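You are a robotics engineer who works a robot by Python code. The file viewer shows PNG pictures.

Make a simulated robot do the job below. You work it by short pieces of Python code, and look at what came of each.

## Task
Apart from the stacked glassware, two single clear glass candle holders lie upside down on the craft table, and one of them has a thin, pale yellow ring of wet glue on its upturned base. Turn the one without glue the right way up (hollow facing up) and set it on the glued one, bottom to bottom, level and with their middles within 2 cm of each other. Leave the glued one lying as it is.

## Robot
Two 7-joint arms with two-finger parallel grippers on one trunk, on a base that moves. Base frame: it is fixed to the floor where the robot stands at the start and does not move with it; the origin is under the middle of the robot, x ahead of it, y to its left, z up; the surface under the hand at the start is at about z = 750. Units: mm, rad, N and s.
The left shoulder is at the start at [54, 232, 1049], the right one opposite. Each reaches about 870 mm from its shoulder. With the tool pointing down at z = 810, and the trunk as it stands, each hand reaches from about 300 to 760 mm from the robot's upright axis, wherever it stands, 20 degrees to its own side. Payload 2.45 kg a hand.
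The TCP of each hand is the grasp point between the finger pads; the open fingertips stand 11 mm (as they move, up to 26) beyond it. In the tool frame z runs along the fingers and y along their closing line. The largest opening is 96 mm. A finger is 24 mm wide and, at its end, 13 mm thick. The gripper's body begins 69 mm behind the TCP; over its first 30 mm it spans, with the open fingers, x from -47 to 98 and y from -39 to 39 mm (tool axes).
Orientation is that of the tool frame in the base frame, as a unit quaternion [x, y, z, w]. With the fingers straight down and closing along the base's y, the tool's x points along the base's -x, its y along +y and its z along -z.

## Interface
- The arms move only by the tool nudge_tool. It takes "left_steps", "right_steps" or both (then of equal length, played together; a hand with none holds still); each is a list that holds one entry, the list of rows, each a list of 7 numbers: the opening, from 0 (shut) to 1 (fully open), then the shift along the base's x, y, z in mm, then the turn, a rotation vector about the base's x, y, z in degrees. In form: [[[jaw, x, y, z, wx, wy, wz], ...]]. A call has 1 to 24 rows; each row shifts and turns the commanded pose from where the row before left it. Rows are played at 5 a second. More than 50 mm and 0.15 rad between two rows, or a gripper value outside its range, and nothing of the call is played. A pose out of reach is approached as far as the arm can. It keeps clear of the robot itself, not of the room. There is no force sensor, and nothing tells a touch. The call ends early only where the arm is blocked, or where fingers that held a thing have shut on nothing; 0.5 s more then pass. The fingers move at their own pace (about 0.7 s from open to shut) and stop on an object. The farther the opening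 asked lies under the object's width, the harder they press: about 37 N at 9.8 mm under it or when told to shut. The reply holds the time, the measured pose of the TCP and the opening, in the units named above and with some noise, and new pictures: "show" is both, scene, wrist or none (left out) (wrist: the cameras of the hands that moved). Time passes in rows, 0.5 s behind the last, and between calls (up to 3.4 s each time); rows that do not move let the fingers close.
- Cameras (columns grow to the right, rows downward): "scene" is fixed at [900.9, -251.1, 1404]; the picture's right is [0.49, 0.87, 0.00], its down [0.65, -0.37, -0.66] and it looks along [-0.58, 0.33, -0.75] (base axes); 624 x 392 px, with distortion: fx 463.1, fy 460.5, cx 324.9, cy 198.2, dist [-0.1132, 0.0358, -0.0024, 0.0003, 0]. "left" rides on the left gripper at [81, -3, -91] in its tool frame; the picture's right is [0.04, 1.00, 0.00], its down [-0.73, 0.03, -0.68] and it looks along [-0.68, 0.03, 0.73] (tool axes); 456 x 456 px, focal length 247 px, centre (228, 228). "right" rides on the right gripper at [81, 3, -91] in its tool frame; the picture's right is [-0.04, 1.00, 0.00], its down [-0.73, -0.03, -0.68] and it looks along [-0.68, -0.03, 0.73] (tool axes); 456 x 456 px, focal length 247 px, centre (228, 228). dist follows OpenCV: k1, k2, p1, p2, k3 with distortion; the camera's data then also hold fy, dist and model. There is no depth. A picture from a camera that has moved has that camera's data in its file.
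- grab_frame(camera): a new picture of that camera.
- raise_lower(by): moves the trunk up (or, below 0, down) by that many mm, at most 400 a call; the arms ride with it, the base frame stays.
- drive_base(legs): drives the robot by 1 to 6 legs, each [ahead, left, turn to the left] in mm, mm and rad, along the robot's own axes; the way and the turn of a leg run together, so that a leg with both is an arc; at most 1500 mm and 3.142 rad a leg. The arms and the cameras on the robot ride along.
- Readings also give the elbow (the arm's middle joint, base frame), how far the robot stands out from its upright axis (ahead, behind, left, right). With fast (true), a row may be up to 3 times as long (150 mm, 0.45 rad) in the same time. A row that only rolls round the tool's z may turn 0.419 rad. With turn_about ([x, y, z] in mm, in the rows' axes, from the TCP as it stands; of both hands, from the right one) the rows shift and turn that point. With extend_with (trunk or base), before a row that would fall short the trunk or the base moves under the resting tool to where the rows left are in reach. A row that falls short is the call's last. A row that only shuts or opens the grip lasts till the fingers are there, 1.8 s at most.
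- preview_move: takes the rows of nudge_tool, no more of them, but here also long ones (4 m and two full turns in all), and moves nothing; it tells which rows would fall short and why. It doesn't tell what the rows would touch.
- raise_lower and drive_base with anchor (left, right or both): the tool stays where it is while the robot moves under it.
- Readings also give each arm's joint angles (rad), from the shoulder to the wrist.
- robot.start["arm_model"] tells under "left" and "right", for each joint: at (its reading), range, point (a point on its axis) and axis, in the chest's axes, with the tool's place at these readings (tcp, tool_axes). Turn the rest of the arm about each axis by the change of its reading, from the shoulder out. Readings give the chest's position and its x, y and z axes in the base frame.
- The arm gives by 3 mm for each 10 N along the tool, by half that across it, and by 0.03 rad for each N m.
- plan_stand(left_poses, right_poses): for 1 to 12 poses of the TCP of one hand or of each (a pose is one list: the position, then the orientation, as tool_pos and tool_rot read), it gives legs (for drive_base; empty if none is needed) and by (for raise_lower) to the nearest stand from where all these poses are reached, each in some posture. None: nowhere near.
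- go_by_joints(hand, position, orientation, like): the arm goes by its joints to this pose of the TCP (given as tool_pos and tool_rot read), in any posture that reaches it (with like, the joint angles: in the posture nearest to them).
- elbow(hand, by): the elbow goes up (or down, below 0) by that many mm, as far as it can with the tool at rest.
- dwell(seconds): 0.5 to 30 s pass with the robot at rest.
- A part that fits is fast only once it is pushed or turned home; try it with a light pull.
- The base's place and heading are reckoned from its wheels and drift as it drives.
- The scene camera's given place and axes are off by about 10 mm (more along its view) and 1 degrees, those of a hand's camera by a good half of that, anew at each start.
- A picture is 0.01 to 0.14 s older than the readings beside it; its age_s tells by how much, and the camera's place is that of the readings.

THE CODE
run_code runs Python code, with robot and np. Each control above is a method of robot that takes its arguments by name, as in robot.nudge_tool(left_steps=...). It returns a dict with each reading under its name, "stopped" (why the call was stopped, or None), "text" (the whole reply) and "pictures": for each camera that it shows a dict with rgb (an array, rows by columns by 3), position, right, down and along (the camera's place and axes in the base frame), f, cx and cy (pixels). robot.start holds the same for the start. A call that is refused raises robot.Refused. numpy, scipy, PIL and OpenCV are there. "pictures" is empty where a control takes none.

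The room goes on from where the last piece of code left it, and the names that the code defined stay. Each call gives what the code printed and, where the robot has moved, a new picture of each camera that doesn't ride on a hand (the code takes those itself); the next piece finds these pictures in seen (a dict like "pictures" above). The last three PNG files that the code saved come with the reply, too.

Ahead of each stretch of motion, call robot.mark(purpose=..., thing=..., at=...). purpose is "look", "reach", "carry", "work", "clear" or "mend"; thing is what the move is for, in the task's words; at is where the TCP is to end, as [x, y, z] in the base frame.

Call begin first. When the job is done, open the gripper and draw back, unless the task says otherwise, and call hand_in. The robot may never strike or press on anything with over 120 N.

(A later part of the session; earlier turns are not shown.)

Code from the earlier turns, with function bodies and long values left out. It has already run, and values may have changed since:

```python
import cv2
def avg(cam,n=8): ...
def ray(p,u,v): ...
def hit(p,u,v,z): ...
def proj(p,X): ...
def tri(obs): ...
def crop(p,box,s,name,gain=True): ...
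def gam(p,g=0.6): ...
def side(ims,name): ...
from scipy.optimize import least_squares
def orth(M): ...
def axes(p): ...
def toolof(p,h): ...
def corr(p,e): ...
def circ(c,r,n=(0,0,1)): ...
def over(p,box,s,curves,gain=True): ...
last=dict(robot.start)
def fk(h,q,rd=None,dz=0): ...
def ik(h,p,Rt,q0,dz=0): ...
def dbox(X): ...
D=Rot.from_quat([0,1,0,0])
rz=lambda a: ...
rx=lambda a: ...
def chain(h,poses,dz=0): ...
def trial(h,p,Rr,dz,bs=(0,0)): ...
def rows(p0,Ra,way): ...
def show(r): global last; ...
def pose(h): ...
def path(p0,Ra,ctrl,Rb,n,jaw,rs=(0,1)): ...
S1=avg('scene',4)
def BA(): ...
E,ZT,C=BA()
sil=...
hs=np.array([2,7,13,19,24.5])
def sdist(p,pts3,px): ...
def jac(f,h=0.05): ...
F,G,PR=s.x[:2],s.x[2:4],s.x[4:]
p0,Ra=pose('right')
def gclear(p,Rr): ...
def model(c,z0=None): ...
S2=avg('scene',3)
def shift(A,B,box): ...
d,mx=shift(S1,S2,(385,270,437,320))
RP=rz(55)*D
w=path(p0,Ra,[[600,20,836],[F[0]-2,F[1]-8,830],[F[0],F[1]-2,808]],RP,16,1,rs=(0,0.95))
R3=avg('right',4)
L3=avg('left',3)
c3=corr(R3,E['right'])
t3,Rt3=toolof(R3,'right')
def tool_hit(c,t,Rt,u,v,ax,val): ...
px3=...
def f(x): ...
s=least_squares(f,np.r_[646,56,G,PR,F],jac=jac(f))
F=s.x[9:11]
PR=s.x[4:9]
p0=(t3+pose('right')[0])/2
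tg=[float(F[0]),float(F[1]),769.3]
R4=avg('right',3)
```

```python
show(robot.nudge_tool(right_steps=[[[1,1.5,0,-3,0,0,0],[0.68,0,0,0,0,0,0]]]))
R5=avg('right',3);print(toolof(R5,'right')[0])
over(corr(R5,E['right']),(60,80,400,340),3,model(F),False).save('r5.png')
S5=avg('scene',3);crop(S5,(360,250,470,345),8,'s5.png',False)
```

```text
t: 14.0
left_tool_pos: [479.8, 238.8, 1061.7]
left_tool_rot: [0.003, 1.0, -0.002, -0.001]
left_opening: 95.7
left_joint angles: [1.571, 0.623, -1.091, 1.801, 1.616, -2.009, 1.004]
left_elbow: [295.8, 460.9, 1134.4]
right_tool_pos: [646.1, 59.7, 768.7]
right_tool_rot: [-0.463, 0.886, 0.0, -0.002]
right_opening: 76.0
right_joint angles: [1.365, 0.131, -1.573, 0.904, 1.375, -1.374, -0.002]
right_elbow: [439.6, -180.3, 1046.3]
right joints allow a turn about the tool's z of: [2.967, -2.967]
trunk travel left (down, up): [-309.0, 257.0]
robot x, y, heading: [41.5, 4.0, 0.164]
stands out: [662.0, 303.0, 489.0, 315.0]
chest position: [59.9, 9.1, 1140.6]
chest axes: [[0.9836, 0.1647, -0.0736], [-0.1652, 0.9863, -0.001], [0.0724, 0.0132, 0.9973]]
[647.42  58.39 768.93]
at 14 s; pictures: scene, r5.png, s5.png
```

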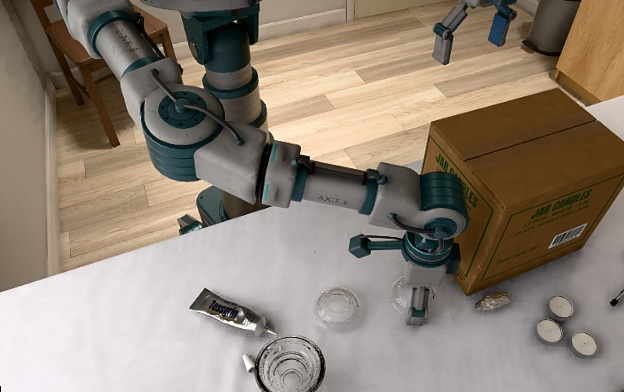

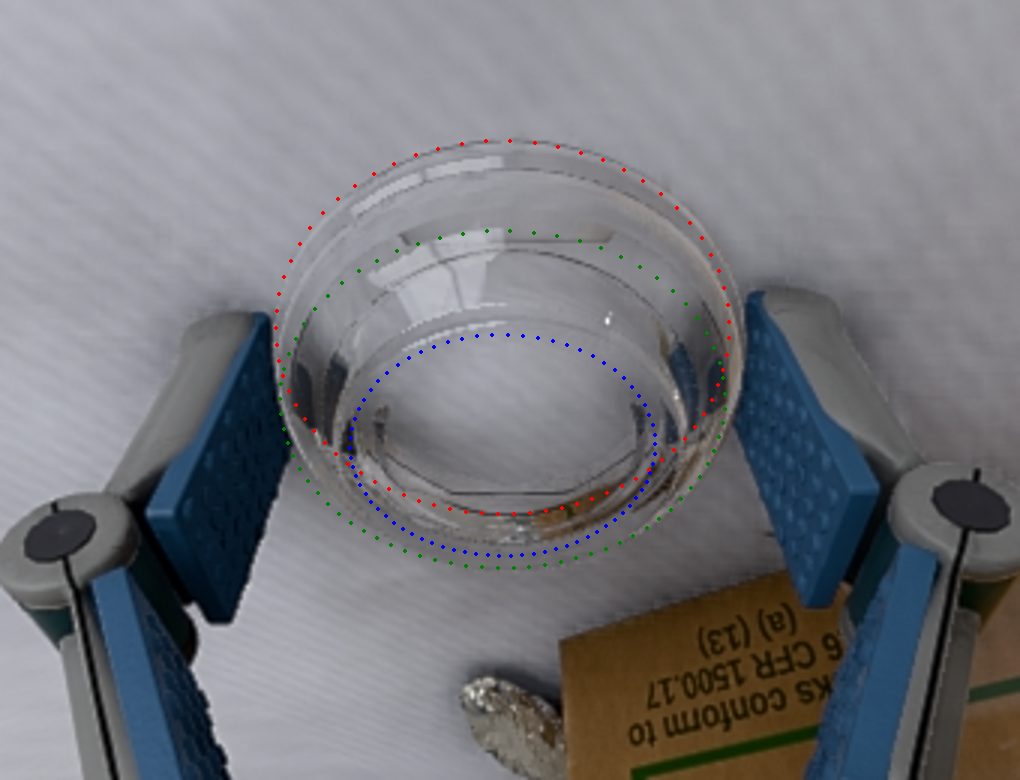

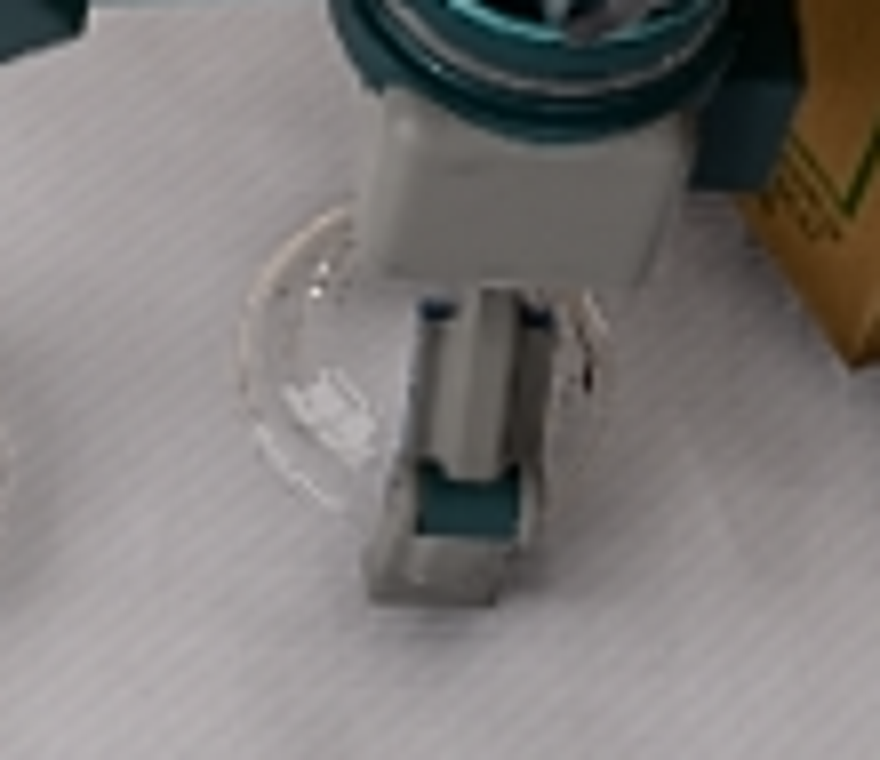

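```python
robot.mark(purpose='carry',thing='candle holder without glue',at=[440,-30,980])
pc=np.array([647.,58.5,769]);JR=0.68
pl=np.array([640.,48,815])
show(robot.nudge_tool(right_steps=rows(pc,RP,path(pc,RP,[[647,57,795],pl],RP,5,JR))))
R6=avg('right',3)
crop(R6,(60,80,400,340),3,'r6.png',False)
H=np.array([440.,-30,980]);HD=rz(9.4);ax=HD.apply([0,1,0])
RH=HD*rx(90)*rz(45)*D;LH=HD*rx(-90)*rz(45)*D
wr=path(pl,RP,[[620,10,900],[470,-40,970],H],RH,20,JR,rs=(0.15,1))
lp,lR=pose('left')
wl=path(lp,lR,[[420,170,1050],H+ax*110,H+ax*85],LH,20,1,rs=(0.05,0.95))
print(robot.preview_move(right_steps=rows(pl,RP,wr),left_steps=rows(lp,lR,wl))['text'])
def sim(h,w,q=None):
    q=np.array(last[h+'_joint angles'] if q is None else q)
    for i,(j,p,Rr) in enumerate(w):
        q,e=ik(h,p,Rr.as_matrix(),q);pts=fk(h,q)[2]
        if i%2:print(h,p.round(),q,round(e),'el',pts[3].round(),'wr',pts[5].round(),'fore',round(dbox(np.linspace(pts[3],pts[5],30))),'hand',round(dbox(np.linspace(p,pts[5],20))),gclear(p,Rr))
    return q
sim('right',wr);ql=sim('left',wl)
wl2=path(H+ax*20,LH,[[470,-10,980],[600,-57,930],[607,-57,830]],rz(10)*D,20,JR,rs=(0,0.8));sim('left',wl2,ql)
```

```text
t: 15.5
left_tool_pos: [480.0, 238.6, 1061.6]
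left_tool_rot: [0.002, 1.0, -0.002, -0.001]
left_opening: 95.7
left_joint angles: [1.571, 0.623, -1.091, 1.801, 1.616, -2.009, 1.005]
left_elbow: [295.8, 460.9, 1134.4]
right_tool_pos: [640.5, 46.1, 813.8]
right_tool_rot: [-0.463, 0.886, 0.0, -0.002]
right_opening: 76.0
right_joint angles: [1.419, 0.216, -1.538, 1.068, 1.388, -1.454, 0.063]
right_elbow: [448.7, -207.8, 1065.9]
right joints allow a turn about the tool's z of: [2.967, -2.967]
trunk travel left (down, up): [-309.0, 257.0]
robot x, y, heading: [41.5, 4.0, 0.164]
stands out: [654.0, 303.0, 489.0, 346.0]
chest position: [60.1, 8.9, 1140.5]
chest axes: [[0.9836, 0.1648, -0.0738], [-0.1653, 0.9862, -0.0008], [0.0726, 0.013, 0.9973]]
every row is in reach
right [635.  41. 831.] [ 1.44  0.25 -1.53  1.13  1.4  -1.48  0.09] 0 el [ 451. -217. 1073.] wr [ 635.   41. 1038.] fore 122 hand 102 [56, 42, 155]
right [623.  30. 853.] [ 1.46  0.31 -1.52  1.24  1.41 -1.51  0.14] 0 el [ 452. -238. 1082.] wr [ 623.   29. 1059.] fore 145 hand 114 [68, 54, 167]
right [603.  17. 877.] [ 1.43  0.47 -1.42  1.44  1.49 -1.43  0.15] 0 el [ 443. -294. 1077.] wr [ 610.  -23. 1079.] fore 200 hand 129 [91, 85, 200]
right [576.   4. 902.] [ 1.36  0.64 -1.32  1.62  1.6  -1.33  0.14] 0 el [ 424. -349. 1067.] wr [ 590.  -79. 1091.] fore 256 hand 146 [119, 126, 235]
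right [544.  -9. 926.] [ 1.27  0.79 -1.21  1.78  1.73 -1.19  0.09] 0 el [ 394. -398. 1054.] wr [ 565. -132. 1090.] fore 306 hand 163 [150, 170, 267]
right [511. -20. 946.] [ 1.14  0.92 -1.11  1.91  1.89 -1.04 -0.01] 0 el [ 360. -438. 1041.] wr [ 538. -176. 1078.] fore 347 hand 178 [185, 211, 292]
right [483. -27. 961.] [ 0.98  1.02 -1.01  2.    2.08 -0.9  -0.18] 0 el [ 327. -464. 1028.] wr [ 513. -208. 1056.] fore 374 hand 189 [217, 239, 310]
right [461. -31. 971.] [ 0.8   1.06 -0.9   2.05  2.28 -0.81 -0.38] 0 el [ 300. -478. 1012.] wr [ 494. -226. 1029.] fore 390 hand 197 [220, 251, 315]
right [447. -31. 977.] [ 0.64  1.05 -0.79  2.06  2.44 -0.78 -0.56] 0 el [ 280. -480.  991.] wr [ 481. -234. 1002.] fore 395 hand 201 [218, 256, 313]
right [440. -30. 980.] [ 0.53  1.01 -0.72  2.05  2.54 -0.79 -0.68] 0 el [ 268. -476.  972.] wr [ 474. -234.  980.] fore 395 hand 203 [213, 257, 308]
left [ 469.  225. 1059.] [ 1.56  0.61 -1.09  1.82  1.64 -1.99  1.06] 0 el [ 300.  462. 1129.] wr [ 471.  231. 1265.] fore 271 hand 101 [128, 167, 222]
left [ 457.  206. 1053.] [ 1.49  0.63 -1.03  1.85  1.72 -1.91  1.16] 0 el [ 293.  468. 1113.] wr [ 467.  243. 1256.] fore 265 hand 102 [120, 153, 223]
left [ 445.  182. 1043.] [ 1.4   0.66 -0.97  1.89  1.8  -1.78  1.26] 0 el [ 283.  476. 1090.] wr [ 462.  257. 1235.] fore 252 hand 100 [109, 132, 218]
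left [ 435.  156. 1031.] [ 1.28  0.69 -0.92  1.94  1.85 -1.61  1.34] 0 el [ 268.  483. 1060.] wr [ 455.  269. 1203.] fore 232 hand 96 [102, 106, 208]
left [ 429.  130. 1016.] [ 1.14  0.72 -0.87  1.99  1.88 -1.41  1.39] 0 el [ 247.  487. 1026.] wr [ 446.  278. 1159.] fore 203 hand 98 [102, 82, 195]
left [ 426.  105. 1003.] [ 0.98  0.73 -0.83  2.03  1.9  -1.21  1.41] 0 el [224. 487. 990.] wr [ 435.  282. 1110.] fore 167 hand 100 [109, 70, 183]
left [424.  85. 992.] [ 0.82  0.72 -0.79  2.05  1.92 -1.02  1.4 ] 0 el [199. 481. 955.] wr [ 421.  279. 1061.] fore 138 hand 98 [104, 58, 171]
left [425.  69. 984.] [ 0.67  0.69 -0.75  2.06  1.95 -0.86  1.36] 0 el [176. 469. 924.] wr [ 407.  272. 1019.] fore 127 hand 97 [93, 42, 161]
left [425.  59. 981.] [ 0.55  0.65 -0.71  2.07  1.99 -0.75  1.32] 0 el [155. 454. 898.] wr [394. 264. 986.] fore 130 hand 100 [84, 39, 156]
left [426.  54. 980.] [ 0.54  0.63 -0.72  2.07  1.99 -0.73  1.32] 0 el [154. 449. 893.] wr [392. 258. 980.] fore 130 hand 101 [85, 41, 154]
left [444. -11. 979.] [ 0.73  0.5  -0.88  2.    1.75 -0.73  1.51] 0 el [216. 416. 904.] wr [ 420.  193. 1004.] fore 100 hand 90 [146, 87, 164]
left [458. -13. 977.] [ 0.87  0.48 -0.94  1.93  1.71 -0.86  1.55] 0 el [250. 414. 933.] wr [ 445.  185. 1035.] fore 94 hand 83 [153, 91, 166]
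left [478. -18. 970.] [ 1.03  0.42 -1.01  1.82  1.67 -1.03  1.55] 0 el [289. 400. 968.] wr [ 477.  164. 1068.] fore 103 hand 90 [132, 81, 159]
left [504. -25. 959.] [ 1.19  0.32 -1.1   1.66  1.63 -1.2   1.51] 0 el [ 326.  371. 1006.] wr [ 512.  129. 1096.] fore 114 hand 114 [116, 85, 158]
left [532. -34. 942.] [ 1.32  0.18 -1.21  1.46  1.58 -1.35  1.42] 0 el [ 355.  329. 1044.] wr [ 544.   82. 1113.] fore 123 hand 140 [112, 96, 164]
left [559. -42. 922.] [ 1.43  0.02 -1.32  1.23  1.52 -1.46  1.31] 0 el [ 373.  275. 1075.] wr [ 570.   28. 1116.] fore 131 hand 165 [115, 114, 178]
left [581. -49. 897.] [ 1.49 -0.15 -1.43  0.98  1.44 -1.54  1.17] 0 el [ 377.  214. 1094.] wr [ 586.  -26. 1103.] fore 143 hand 188 [122, 136, 194]
left [596. -54. 872.] [ 1.49 -0.28 -1.5   0.76  1.39 -1.54  1.05] 0 el [ 371.  170. 1094.] wr [ 596.  -54. 1079.] fore 150 hand 201 [128, 149, 203]
left [604. -56. 849.] [ 1.46 -0.34 -1.52  0.63  1.38 -1.5   0.98] 0 el [ 364.  151. 1084.] wr [ 604.  -57. 1055.] fore 146 hand 202 [129, 150, 204]
left [607. -57. 830.] [ 1.43 -0.37 -1.53  0.55  1.37 -1.46  0.94] 0 el [ 360.  139. 1076.] wr [ 607.  -57. 1037.] fore 144 hand 202 [129, 150, 204]
at 15 s; pictures: scene, r6.png
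```

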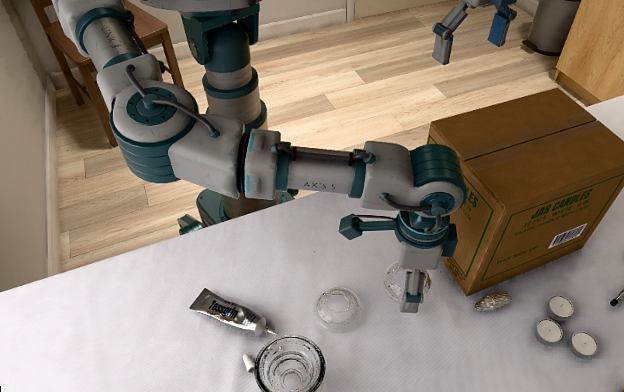

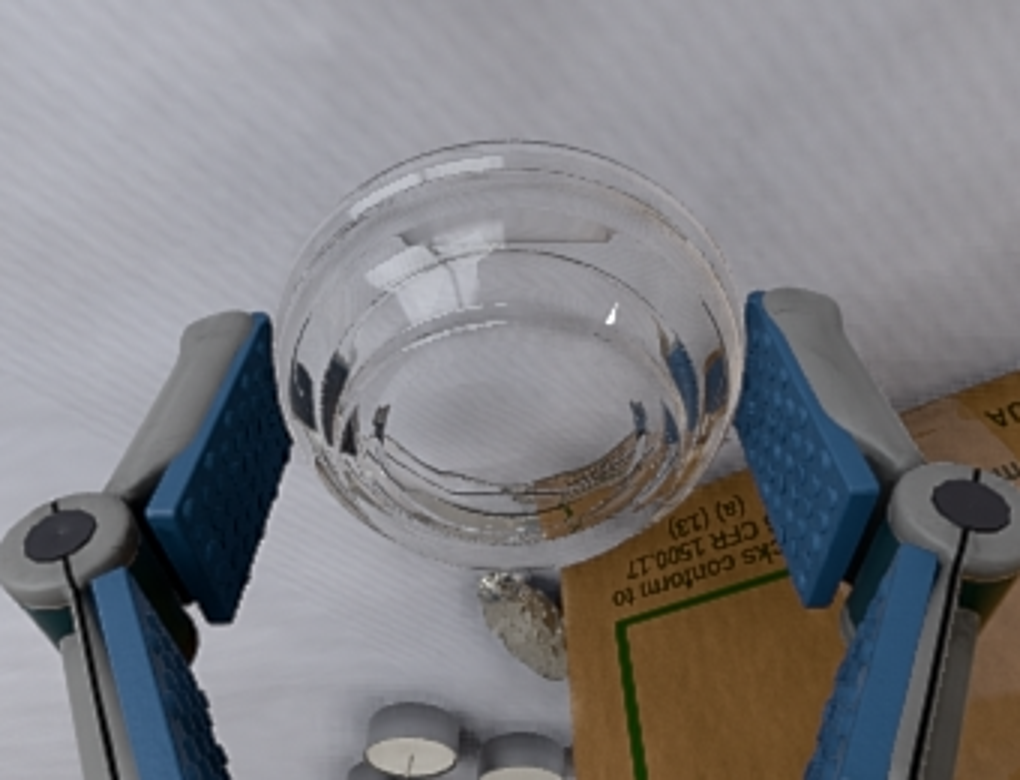

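```python
H=np.array([428.,-45,985])
wr=path(pl,RP,[[620,10,900],[470,-50,975],H],RH,20,JR,rs=(0.12,1))
wl=path(lp,lR,[[410,170,1055],H+ax*110,H+ax*80],LH,20,1,rs=(0.03,0.97))
a,b=rows(pl,RP,wr),rows(lp,lR,wl)
print([np.linalg.norm(np.array(x)[0][:,4:],axis=1).max() for x in(a,b)],min(min(gclear(p,Rr)) for j,p,Rr in wl))
robot.mark(purpose='carry',thing='candle holder without glue',at=H.tolist())
show(robot.nudge_tool(right_steps=a,left_steps=b))
R7=avg('right',3);L7=avg('left',3)
crop(R7,(0,0,456,456),2,'r7.png',False);crop(L7,(0,0,456,456),2,'l7.png',False)
```

```text
[np.float64(6.379372701733557), np.float64(6.76340510350501)] 58
t: 20.6
left_tool_pos: [413.3, 33.8, 986.9]
left_tool_rot: [0.323, -0.632, 0.67, 0.216]
left_opening: 95.7
left_joint angles: [0.648, 0.698, -0.887, 2.129, 2.011, -0.576, 1.335]
left_elbow: [164.5, 464.0, 920.9]
right_tool_pos: [429.1, -46.1, 984.6]
right_tool_rot: [-0.322, 0.629, 0.674, 0.214]
right_opening: 76.0
right_joint angles: [0.489, 1.073, -0.691, 2.101, 2.595, -0.785, -0.714]
right_elbow: [255.4, -493.0, 986.6]
left joints allow a turn about the tool's z of: [4.363, -2.269]
right joints allow a turn about the tool's z of: [3.84, -2.793]
trunk travel left (down, up): [-309.0, 257.0]
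robot x, y, heading: [41.5, 4.0, 0.164]
stands out: [432.0, 305.0, 513.0, 606.0]
chest position: [57.0, 5.2, 1141.2]
chest axes: [[0.9837, 0.1649, -0.0713], [-0.1652, 0.9863, 0.0009], [0.0704, 0.0109, 0.9975]]
at 21 s; pictures: scene, r7.png, l7.png
```

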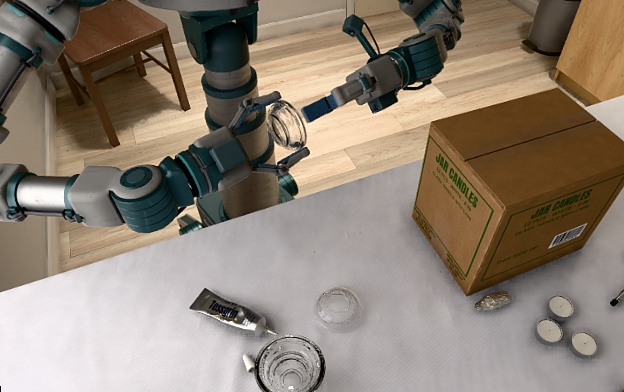

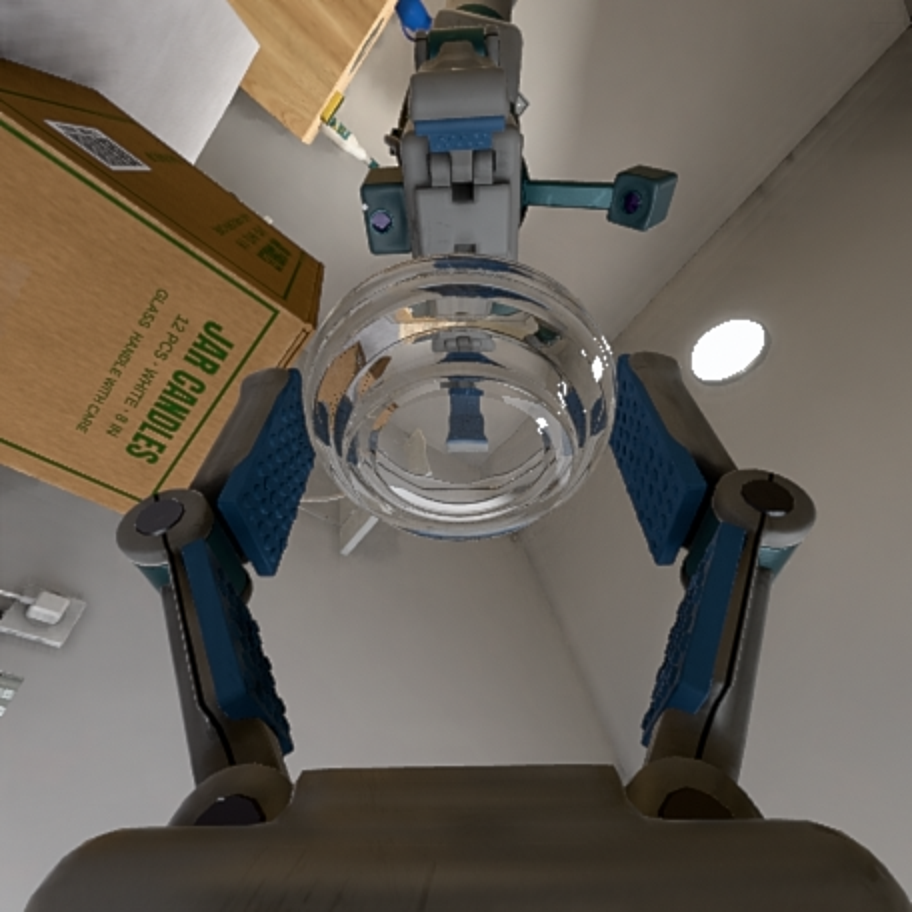

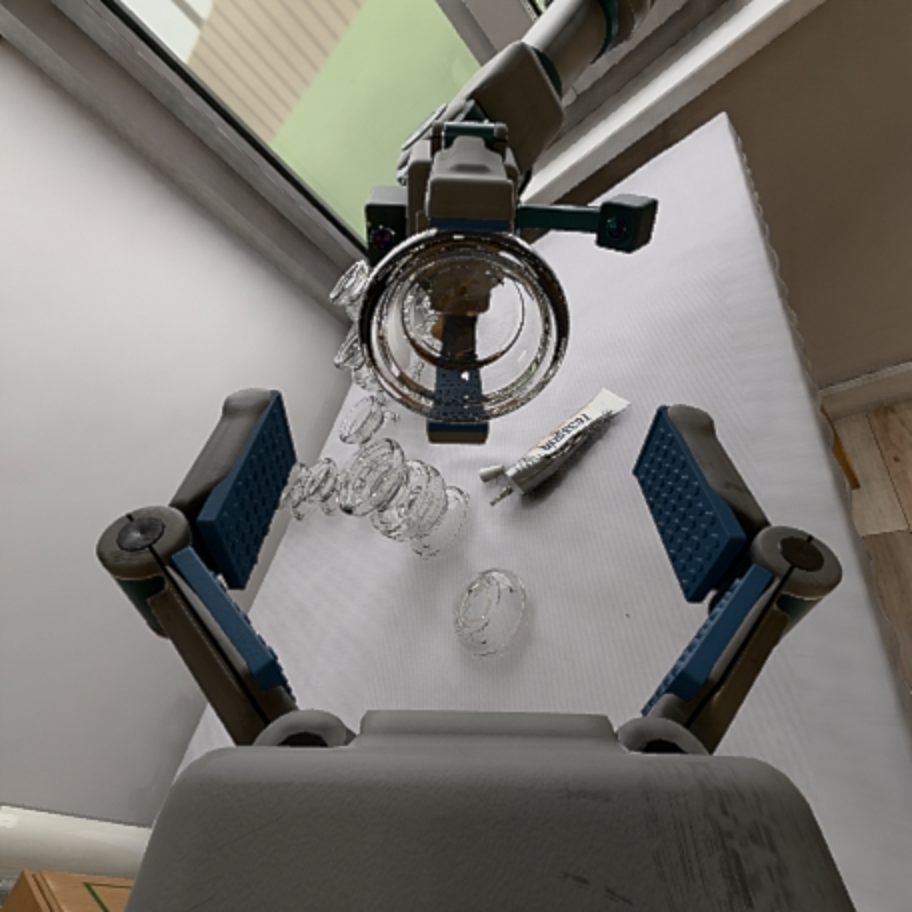

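```python
cl=corr(L7,E['left']);tl,Rl=toolof(L7,'left');cr=corr(R7,E['right']);tr,Rr_=toolof(R7,'right')
print(tl,tr,Rl.T@(tr-tl),Rl.T@Rr_)
def hold(rim,n,PRs=None): return [circ(rim+np.array(n)*h,r_,n) for h,r_ in zip(hs,PR*38/37.2 if PRs is None else PRs)]
rim=tr+Rr_[:,2]*20.6
cs=hold(rim,-Rr_[:,2])
tips=np.array([[x,y,19.3] for x in(-12,12) for y in(-38,38)])@Rr_.T+tr
over(cl,(165,80,305,235),7,[(cs[0],'red'),(cs[3],'lime'),(tips,'yellow')],False).save('l7.png')
print('G from left',hit(cl,476/2,609/2,773.7),'speck',hit(cl,627/2,615/2,ZT))
over(cl,(205,265,335,345),7,model(G),True).save('l7b.png')
S7=avg('scene',3);crop(S7,(215,70,385,190),7,'s7.png',False)
```

```text
[412.77  33.84 987.52] [429.47 -46.06 984.35] [-4.73 -0.9  81.55] [[ 0.    1.    0.  ]
 [ 1.   -0.    0.01]
 [ 0.01  0.   -1.  ]]
G from left [606.77 -54.56 773.7 ] speck [490.57 -35.55 748.22]
at 21 s; pictures: l7.png, l7b.png, s7.png
```

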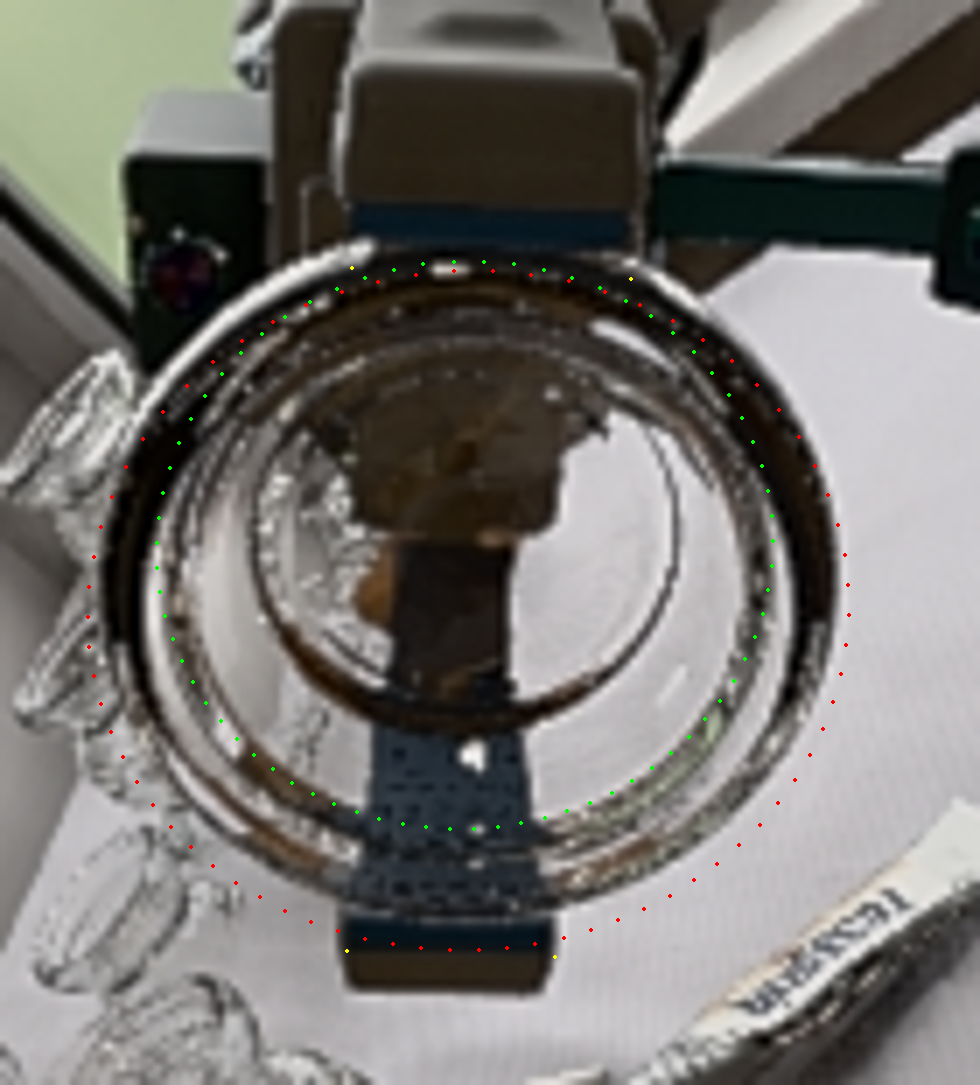

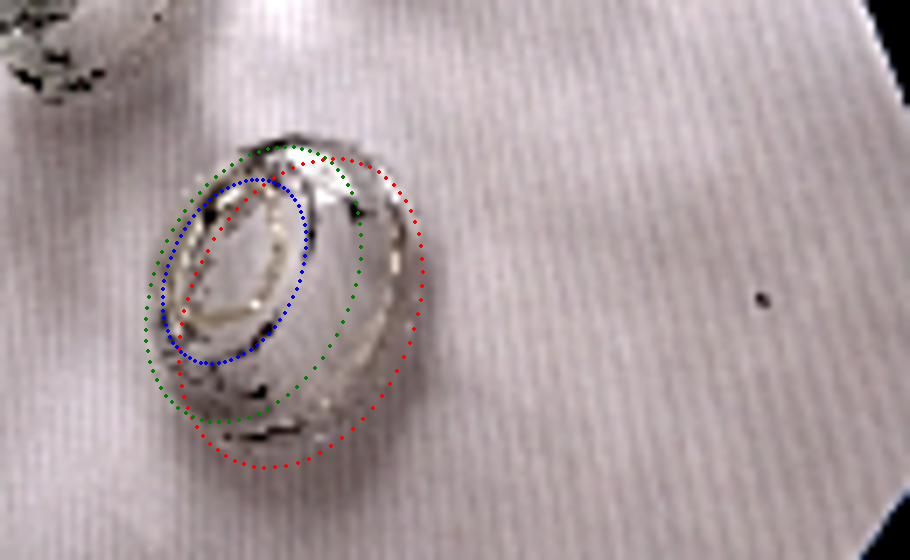

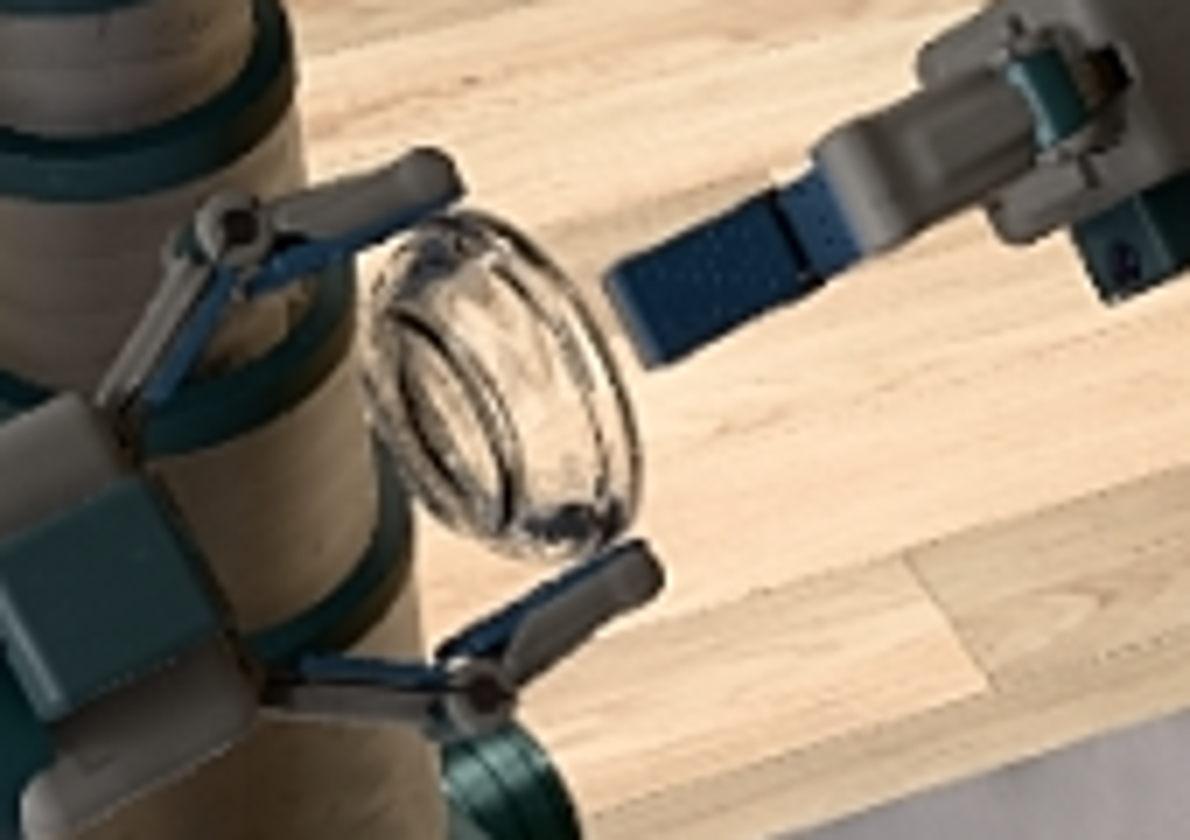

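```python
pxl=np.array([(103,580),(125,430),(210,312),(340,245),(480,238),(630,255),(740,335),(812,450),(840,580),(815,715),(745,815),(620,893),(450,920),(300,885),(190,805),(125,700)])/7+[165,80]
pxs=np.array([(360,340),(378,265),(420,222),(470,208),(520,232),(580,305),(625,390),(643,470),(632,530),(585,560),(520,550),(450,510),(395,445),(370,395)])/7+[215,70]
pxr=np.array([(272,350),(298,255),(380,173),(510,138),(640,172),(720,255),(746,350),(728,445),(660,525),(520,568),(390,545),(305,465)])/3+[60,80]
cS=corr(S7,E['scene']);hs=np.array([0.5,4,9,14,19,22.5,25.5]);PR0=np.array([34,36.5,38,37.5,34,29,22.])
def solid(rim,n,pr): return np.vstack([circ(rim+np.array(n)*h,r_,n) for h,r_ in zip(hs,pr)])
def f(x):
    pr=x[:7];c={'F':x[7:9],'G':x[9:11],'F2':x[11:13]};r=[]
    for k,o,px in sil:r.append(sdist(C[k],solid(np.array([*c[o],ZT]),[0,0,1],pr),px))
    n=Rr_@np.array([x[22],x[23],-1]);n/=np.linalg.norm(n);rim=tr+Rr_@x[13:16]
    r+=[sdist(cr,solid(rim,n,pr),pxr),sdist(cl,solid(rim+Rl@x[16:19],n,pr),pxl),sdist(cS,solid(rim+x[19:22],n,pr),pxs)]
    return np.r_[np.concatenate(r)/.5,(pr-PR0)*.3,(x[13:16]-[0,0,20.6])/1.,x[16:19]/2,x[19:22]/3,x[22:24]/.02]
x0=np.r_[PR0,646,56,G,F,0,0,20.6,np.zeros(8)]
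s=least_squares(f,x0,jac=jac(f,0.01),max_nfev=40);print(s.x,s.fun.std());PR=s.x[:7]
rim=tr+Rr_@s.x[13:16]+Rl@s.x[16:19];print('rim in left',Rl.T@(rim-tl))
print('tips',[tool_hit(cl,tl,Rl,165+u/7,80+v/7,2,62.3) for u,v in[(352,245),(628,250),(337,918),(557,921)]])
```

```text
[ 36.74  37.19  36.76  35.23  32.18  29.15  22.19 646.11  56.   607.
 -56.69 648.49  57.82   0.63  -0.09  19.41   2.35  -0.77   1.13   0.84
  -0.97   0.22   0.02  -0.01] 1.1462407324873056
rim in left [-2.39 -0.81 63.28]
tips [array([ 35.19, -12.84,  62.3 ]), array([35.89, 10.59, 62.3 ]), array([-38.13, -13.71,  62.3 ]), array([-37.37,  11.28,  62.3 ])]
at 21 s; pictures: none, as the robot has not moved
```

```python
tg=tl+Rl@np.array([-2,-1,65.5])
robot.mark(purpose='reach',thing='candle holder without glue',at=tg.tolist())
w=path(tl,LH,[tg],LH,7,1)
b=rows(tl,LH,w);b[0]+=[[1,0,0,0,0,0,0],[0.68,0,0,0,0,0,0]]
pv=robot.preview_move(left_steps=b)['text'];print(pv)
assert pv.startswith('every')
show(robot.nudge_tool(left_steps=b))
R8=avg('right',2);L8=avg('left',2);S8=avg('scene',2)
crop(R8,(30,30,430,400),2,'r8.png',False);crop(L8,(60,60,400,380),3,'l8.png',False);crop(S8,(215,60,385,190),7,'s8.png',False)
```

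```text
every row is in reach
t: 23.0
left_tool_pos: [425.0, -30.2, 986.5]
left_tool_rot: [0.323, -0.633, 0.67, 0.216]
left_opening: 73.8
left_joint angles: [0.759, 0.55, -1.037, 2.066, 1.817, -0.476, 1.499]
left_elbow: [212.4, 426.8, 914.8]
right_tool_pos: [429.4, -46.2, 984.9]
right_tool_rot: [-0.322, 0.629, 0.674, 0.214]
right_opening: 76.0
right_joint angles: [0.49, 1.073, -0.693, 2.101, 2.595, -0.785, -0.712]
right_elbow: [255.4, -493.0, 986.6]
left joints allow a turn about the tool's z of: [4.538, -2.269]
trunk travel left (down, up): [-309.0, 257.0]
robot x, y, heading: [41.5, 4.0, 0.164]
stands out: [434.0, 305.0, 463.0, 607.0]
chest position: [57.3, 4.8, 1141.2]
chest axes: [[0.9837, 0.1649, -0.0714], [-0.1652, 0.9863, 0.0013], [0.0706, 0.0105, 0.9974]]
at 23 s; pictures: scene, r8.png, l8.png, s8.png
```

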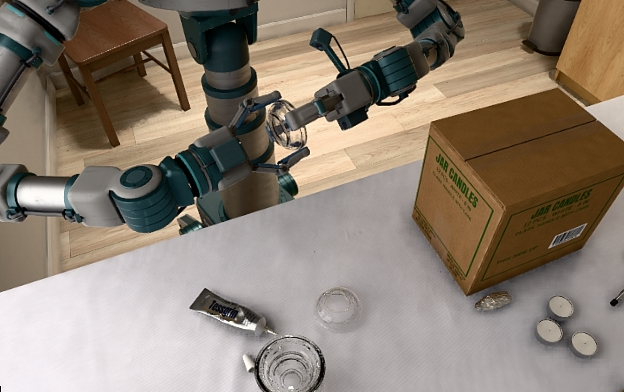

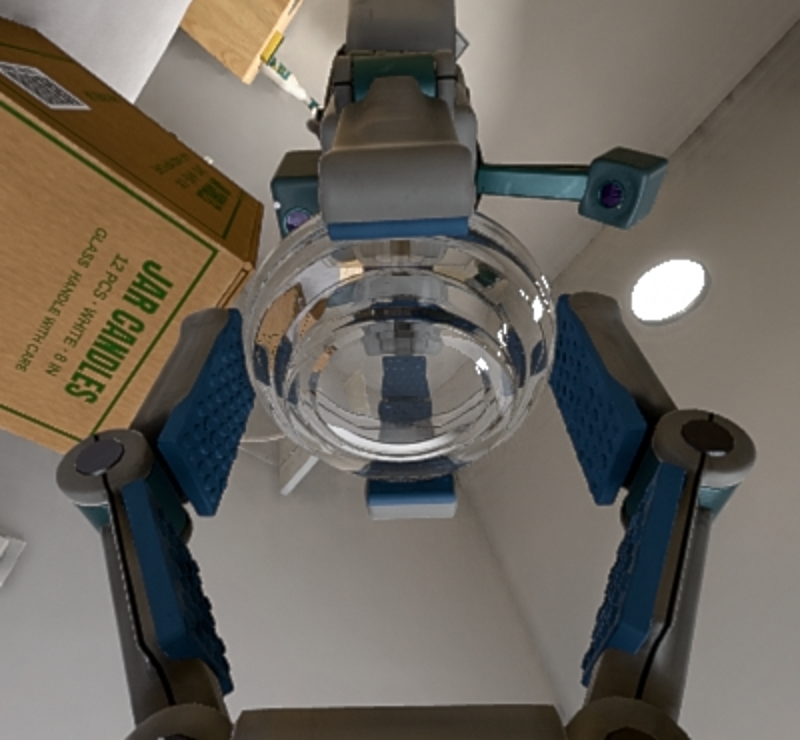

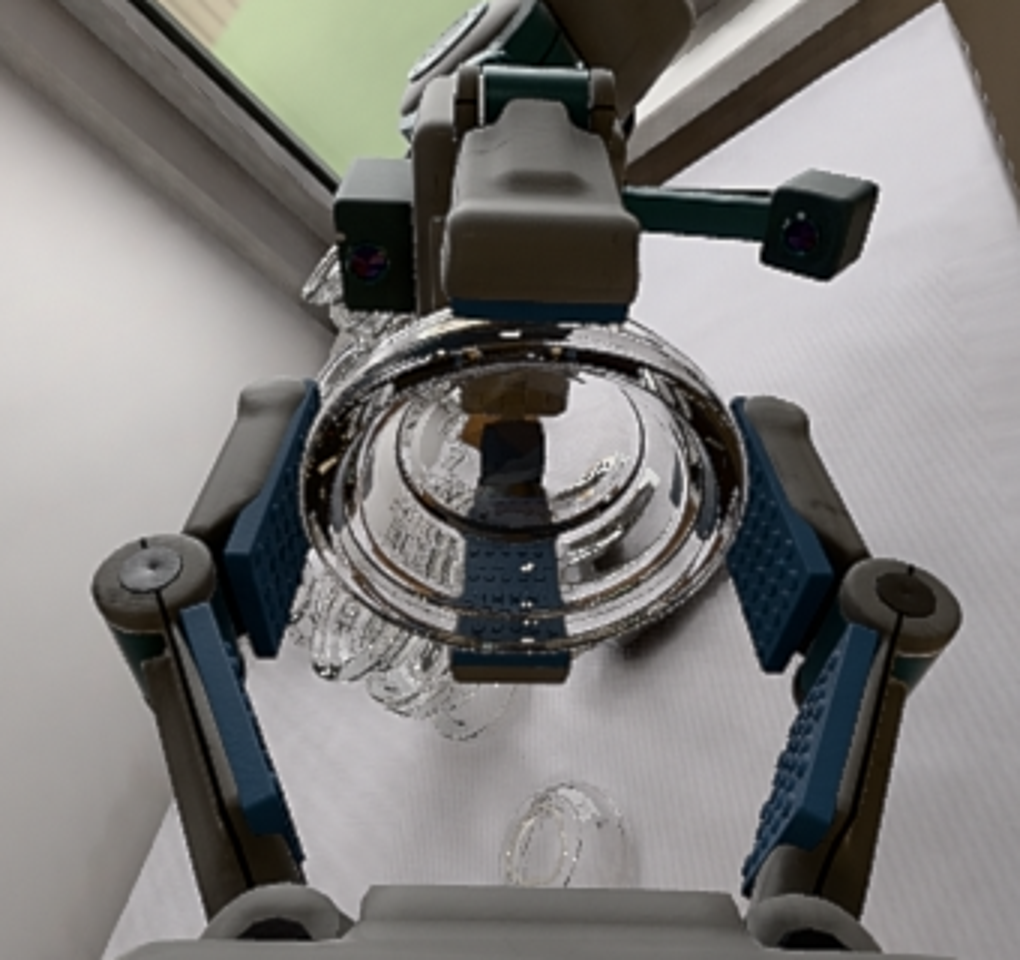

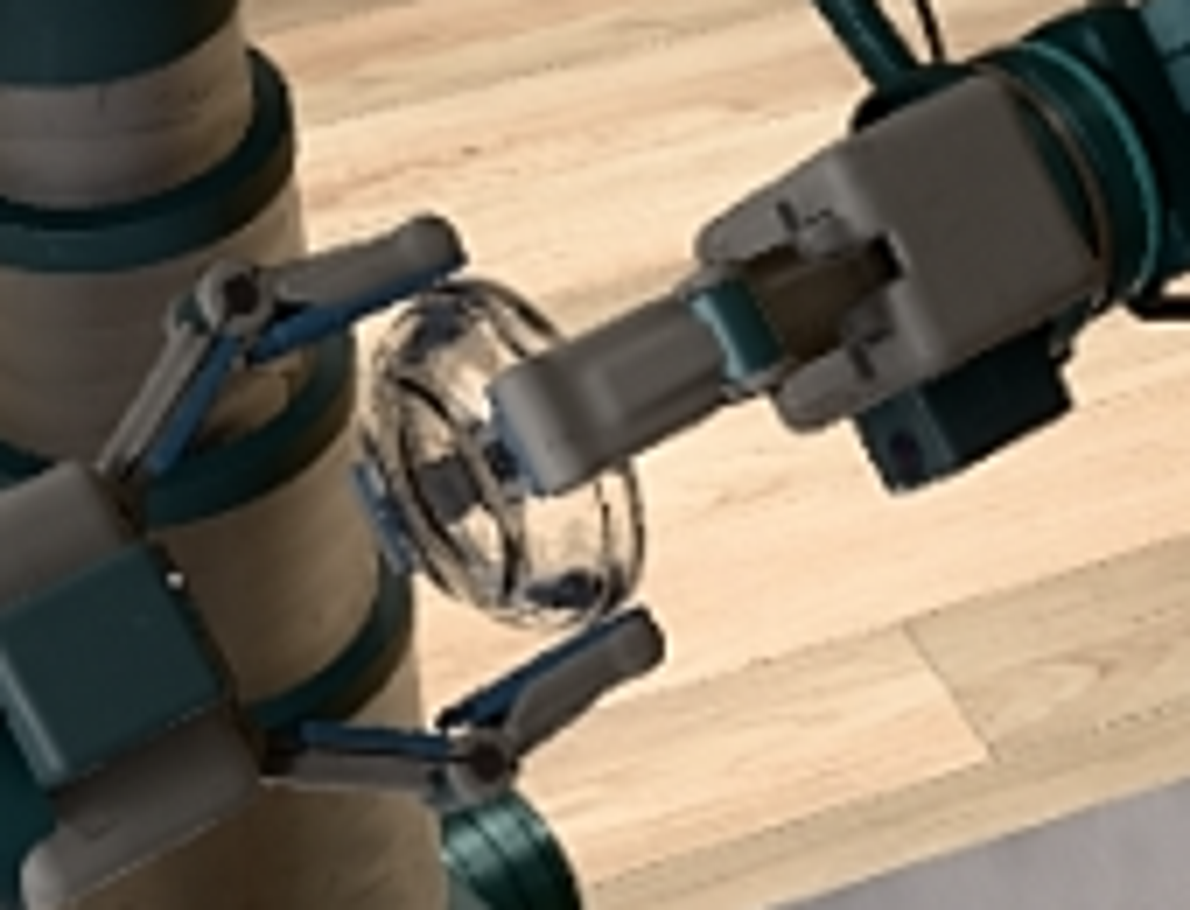

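```python
pr_=H-ax*130+[-15,0,0]
robot.mark(purpose='clear',thing='candle holder without glue',at=pr_.tolist())
a=rows(H,RH,path(H,RH,[H-ax*80,pr_],RH,7,1));a[0]=[[1,0,0,0,0,0,0]]+a[0]
show(robot.nudge_tool(right_steps=a))
L9=avg('left',3);S9=avg('scene',3);R9=avg('right',3)
crop(L9,(130,140,340,300),5,'l9.png',False);crop(S9,(250,80,340,160),10,'s9.png',False);crop(R9,(150,30,320,200),6,'r9.png',False)
lp,lR=pose('left');JL=0.68;LP=rz(10)*D
wl2=path(lp,LH,[[470,-35,985],[600,-57,930],[607,-56,822]],LP,22,JL,rs=(0,0.8))
print(robot.preview_move(left_steps=rows(lp,LH,wl2+[(JL,[607,-56,794],LP),(JL,[612,-61,790],LP)]))['text'])
sim('left',wl2+[(JL,[607,-56,794],LP)]*2)
```

```text
t: 25.3
left_tool_pos: [425.3, -30.2, 986.5]
left_tool_rot: [0.323, -0.633, 0.67, 0.216]
left_opening: 73.8
left_joint angles: [0.757, 0.55, -1.033, 2.065, 1.82, -0.478, 1.496]
left_elbow: [212.4, 426.8, 914.8]
right_tool_pos: [434.0, -174.8, 984.9]
right_tool_rot: [-0.325, 0.63, 0.671, 0.216]
right_opening: 95.6
right_joint angles: [-0.017, 1.045, -0.002, 1.97, 2.573, -1.225, -0.667]
right_elbow: [176.1, -509.9, 967.7]
right joints allow a turn about the tool's z of: [3.84, -2.967]
trunk travel left (down, up): [-309.0, 257.0]
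robot x, y, heading: [41.5, 4.0, 0.164]
stands out: [434.0, 306.0, 463.0, 609.0]
chest position: [56.6, 4.2, 1142.5]
chest axes: [[0.9838, 0.165, -0.0707], [-0.1653, 0.9862, 0.0018], [0.07, 0.0099, 0.9975]]
left hand would fall short: row 24 (row 24: joint 2 at its end (1 is at the shoulder); short by 9.0 mm and 0.0 rad; the last pose is in reach with the trunk moved by -50.0 mm; with extend_with the robot looks for a place from which the rows are in reach)
left [434. -31. 986.] [ 0.84  0.54 -1.06  2.02  1.8  -0.56  1.52] 0 el [231. 426. 935.] wr [ 409.  173. 1008.] fore 109 hand 105 [168, 110, 185]
left [447. -33. 983.] [ 0.97  0.52 -1.1   1.96  1.77 -0.69  1.57] 0 el [259. 423. 962.] wr [ 433.  166. 1035.] fore 101 hand 97 [178, 116, 185]
left [467. -36. 977.] [ 1.11  0.46 -1.15  1.86  1.75 -0.84  1.57] 0 el [290. 409. 993.] wr [ 463.  152. 1064.] fore 106 hand 100 [157, 103, 178]
left [490. -39. 967.] [ 1.24  0.38 -1.22  1.72  1.73 -1.01  1.53] 0 el [ 321.  385. 1026.] wr [ 496.  127. 1091.] fore 118 hand 118 [138, 100, 173]
left [517. -43. 953.] [ 1.36  0.26 -1.29  1.54  1.71 -1.17  1.46] 0 el [ 347.  348. 1059.] wr [ 528.   91. 1109.] fore 129 hand 141 [127, 104, 173]
left [543. -47. 934.] [ 1.46  0.12 -1.38  1.34  1.67 -1.31  1.36] 0 el [ 366.  302. 1086.] wr [ 556.   49. 1117.] fore 138 hand 161 [123, 114, 179]
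left [567. -51. 912.] [ 1.52 -0.04 -1.48  1.12  1.61 -1.41  1.25] 0 el [ 375.  249. 1105.] wr [ 576.    2. 1112.] fore 146 hand 179 [123, 128, 189]
left [586. -54. 888.] [ 1.55 -0.2  -1.58  0.88  1.54 -1.48  1.12] 0 el [ 373.  192. 1112.] wr [ 588.  -42. 1094.] fore 157 hand 197 [127, 145, 201]
left [598. -55. 863.] [ 1.52 -0.29 -1.62  0.71  1.51 -1.47  1.02] 0 el [ 367.  161. 1102.] wr [ 598.  -55. 1069.] fore 155 hand 201 [129, 150, 204]
left [605. -56. 840.] [ 1.48 -0.34 -1.64  0.6   1.5  -1.44  0.96] 0 el [ 361.  144. 1091.] wr [ 605.  -56. 1047.] fore 150 hand 201 [128, 150, 204]
left [607. -56. 822.] [ 1.44 -0.38 -1.65  0.51  1.49 -1.41  0.91] 0 el [ 356.  132. 1081.] wr [ 607.  -56. 1029.] fore 147 hand 201 [128, 149, 203]
Traceback (most recent call last):
  File "code24", line 10, in <module>
    sim('left',wl2+[(JL,[607,-56,794],LP)]*2)
    ~~~^^^^^^^^^^^^^^^^^^^^^^^^^^^^^^^^^^^^^^
  File "code19", line 17, in sim
    if i%2:print(h,p.round(),q,round(e),'el',pts[3].round(),'wr',pts[5].round(),'fore',round(dbox(np.linspace(pts[3],pts[5],30))),'hand',round(dbox(np.linspace(p,pts[5],20))),gclear(p,Rr))
                   ^^^^^^^
AttributeError: 'list' object has no attribute 'round'. Did you mean: 'count'?
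at 25 s; pictures: scene, l9.png, s9.png, r9.png
```

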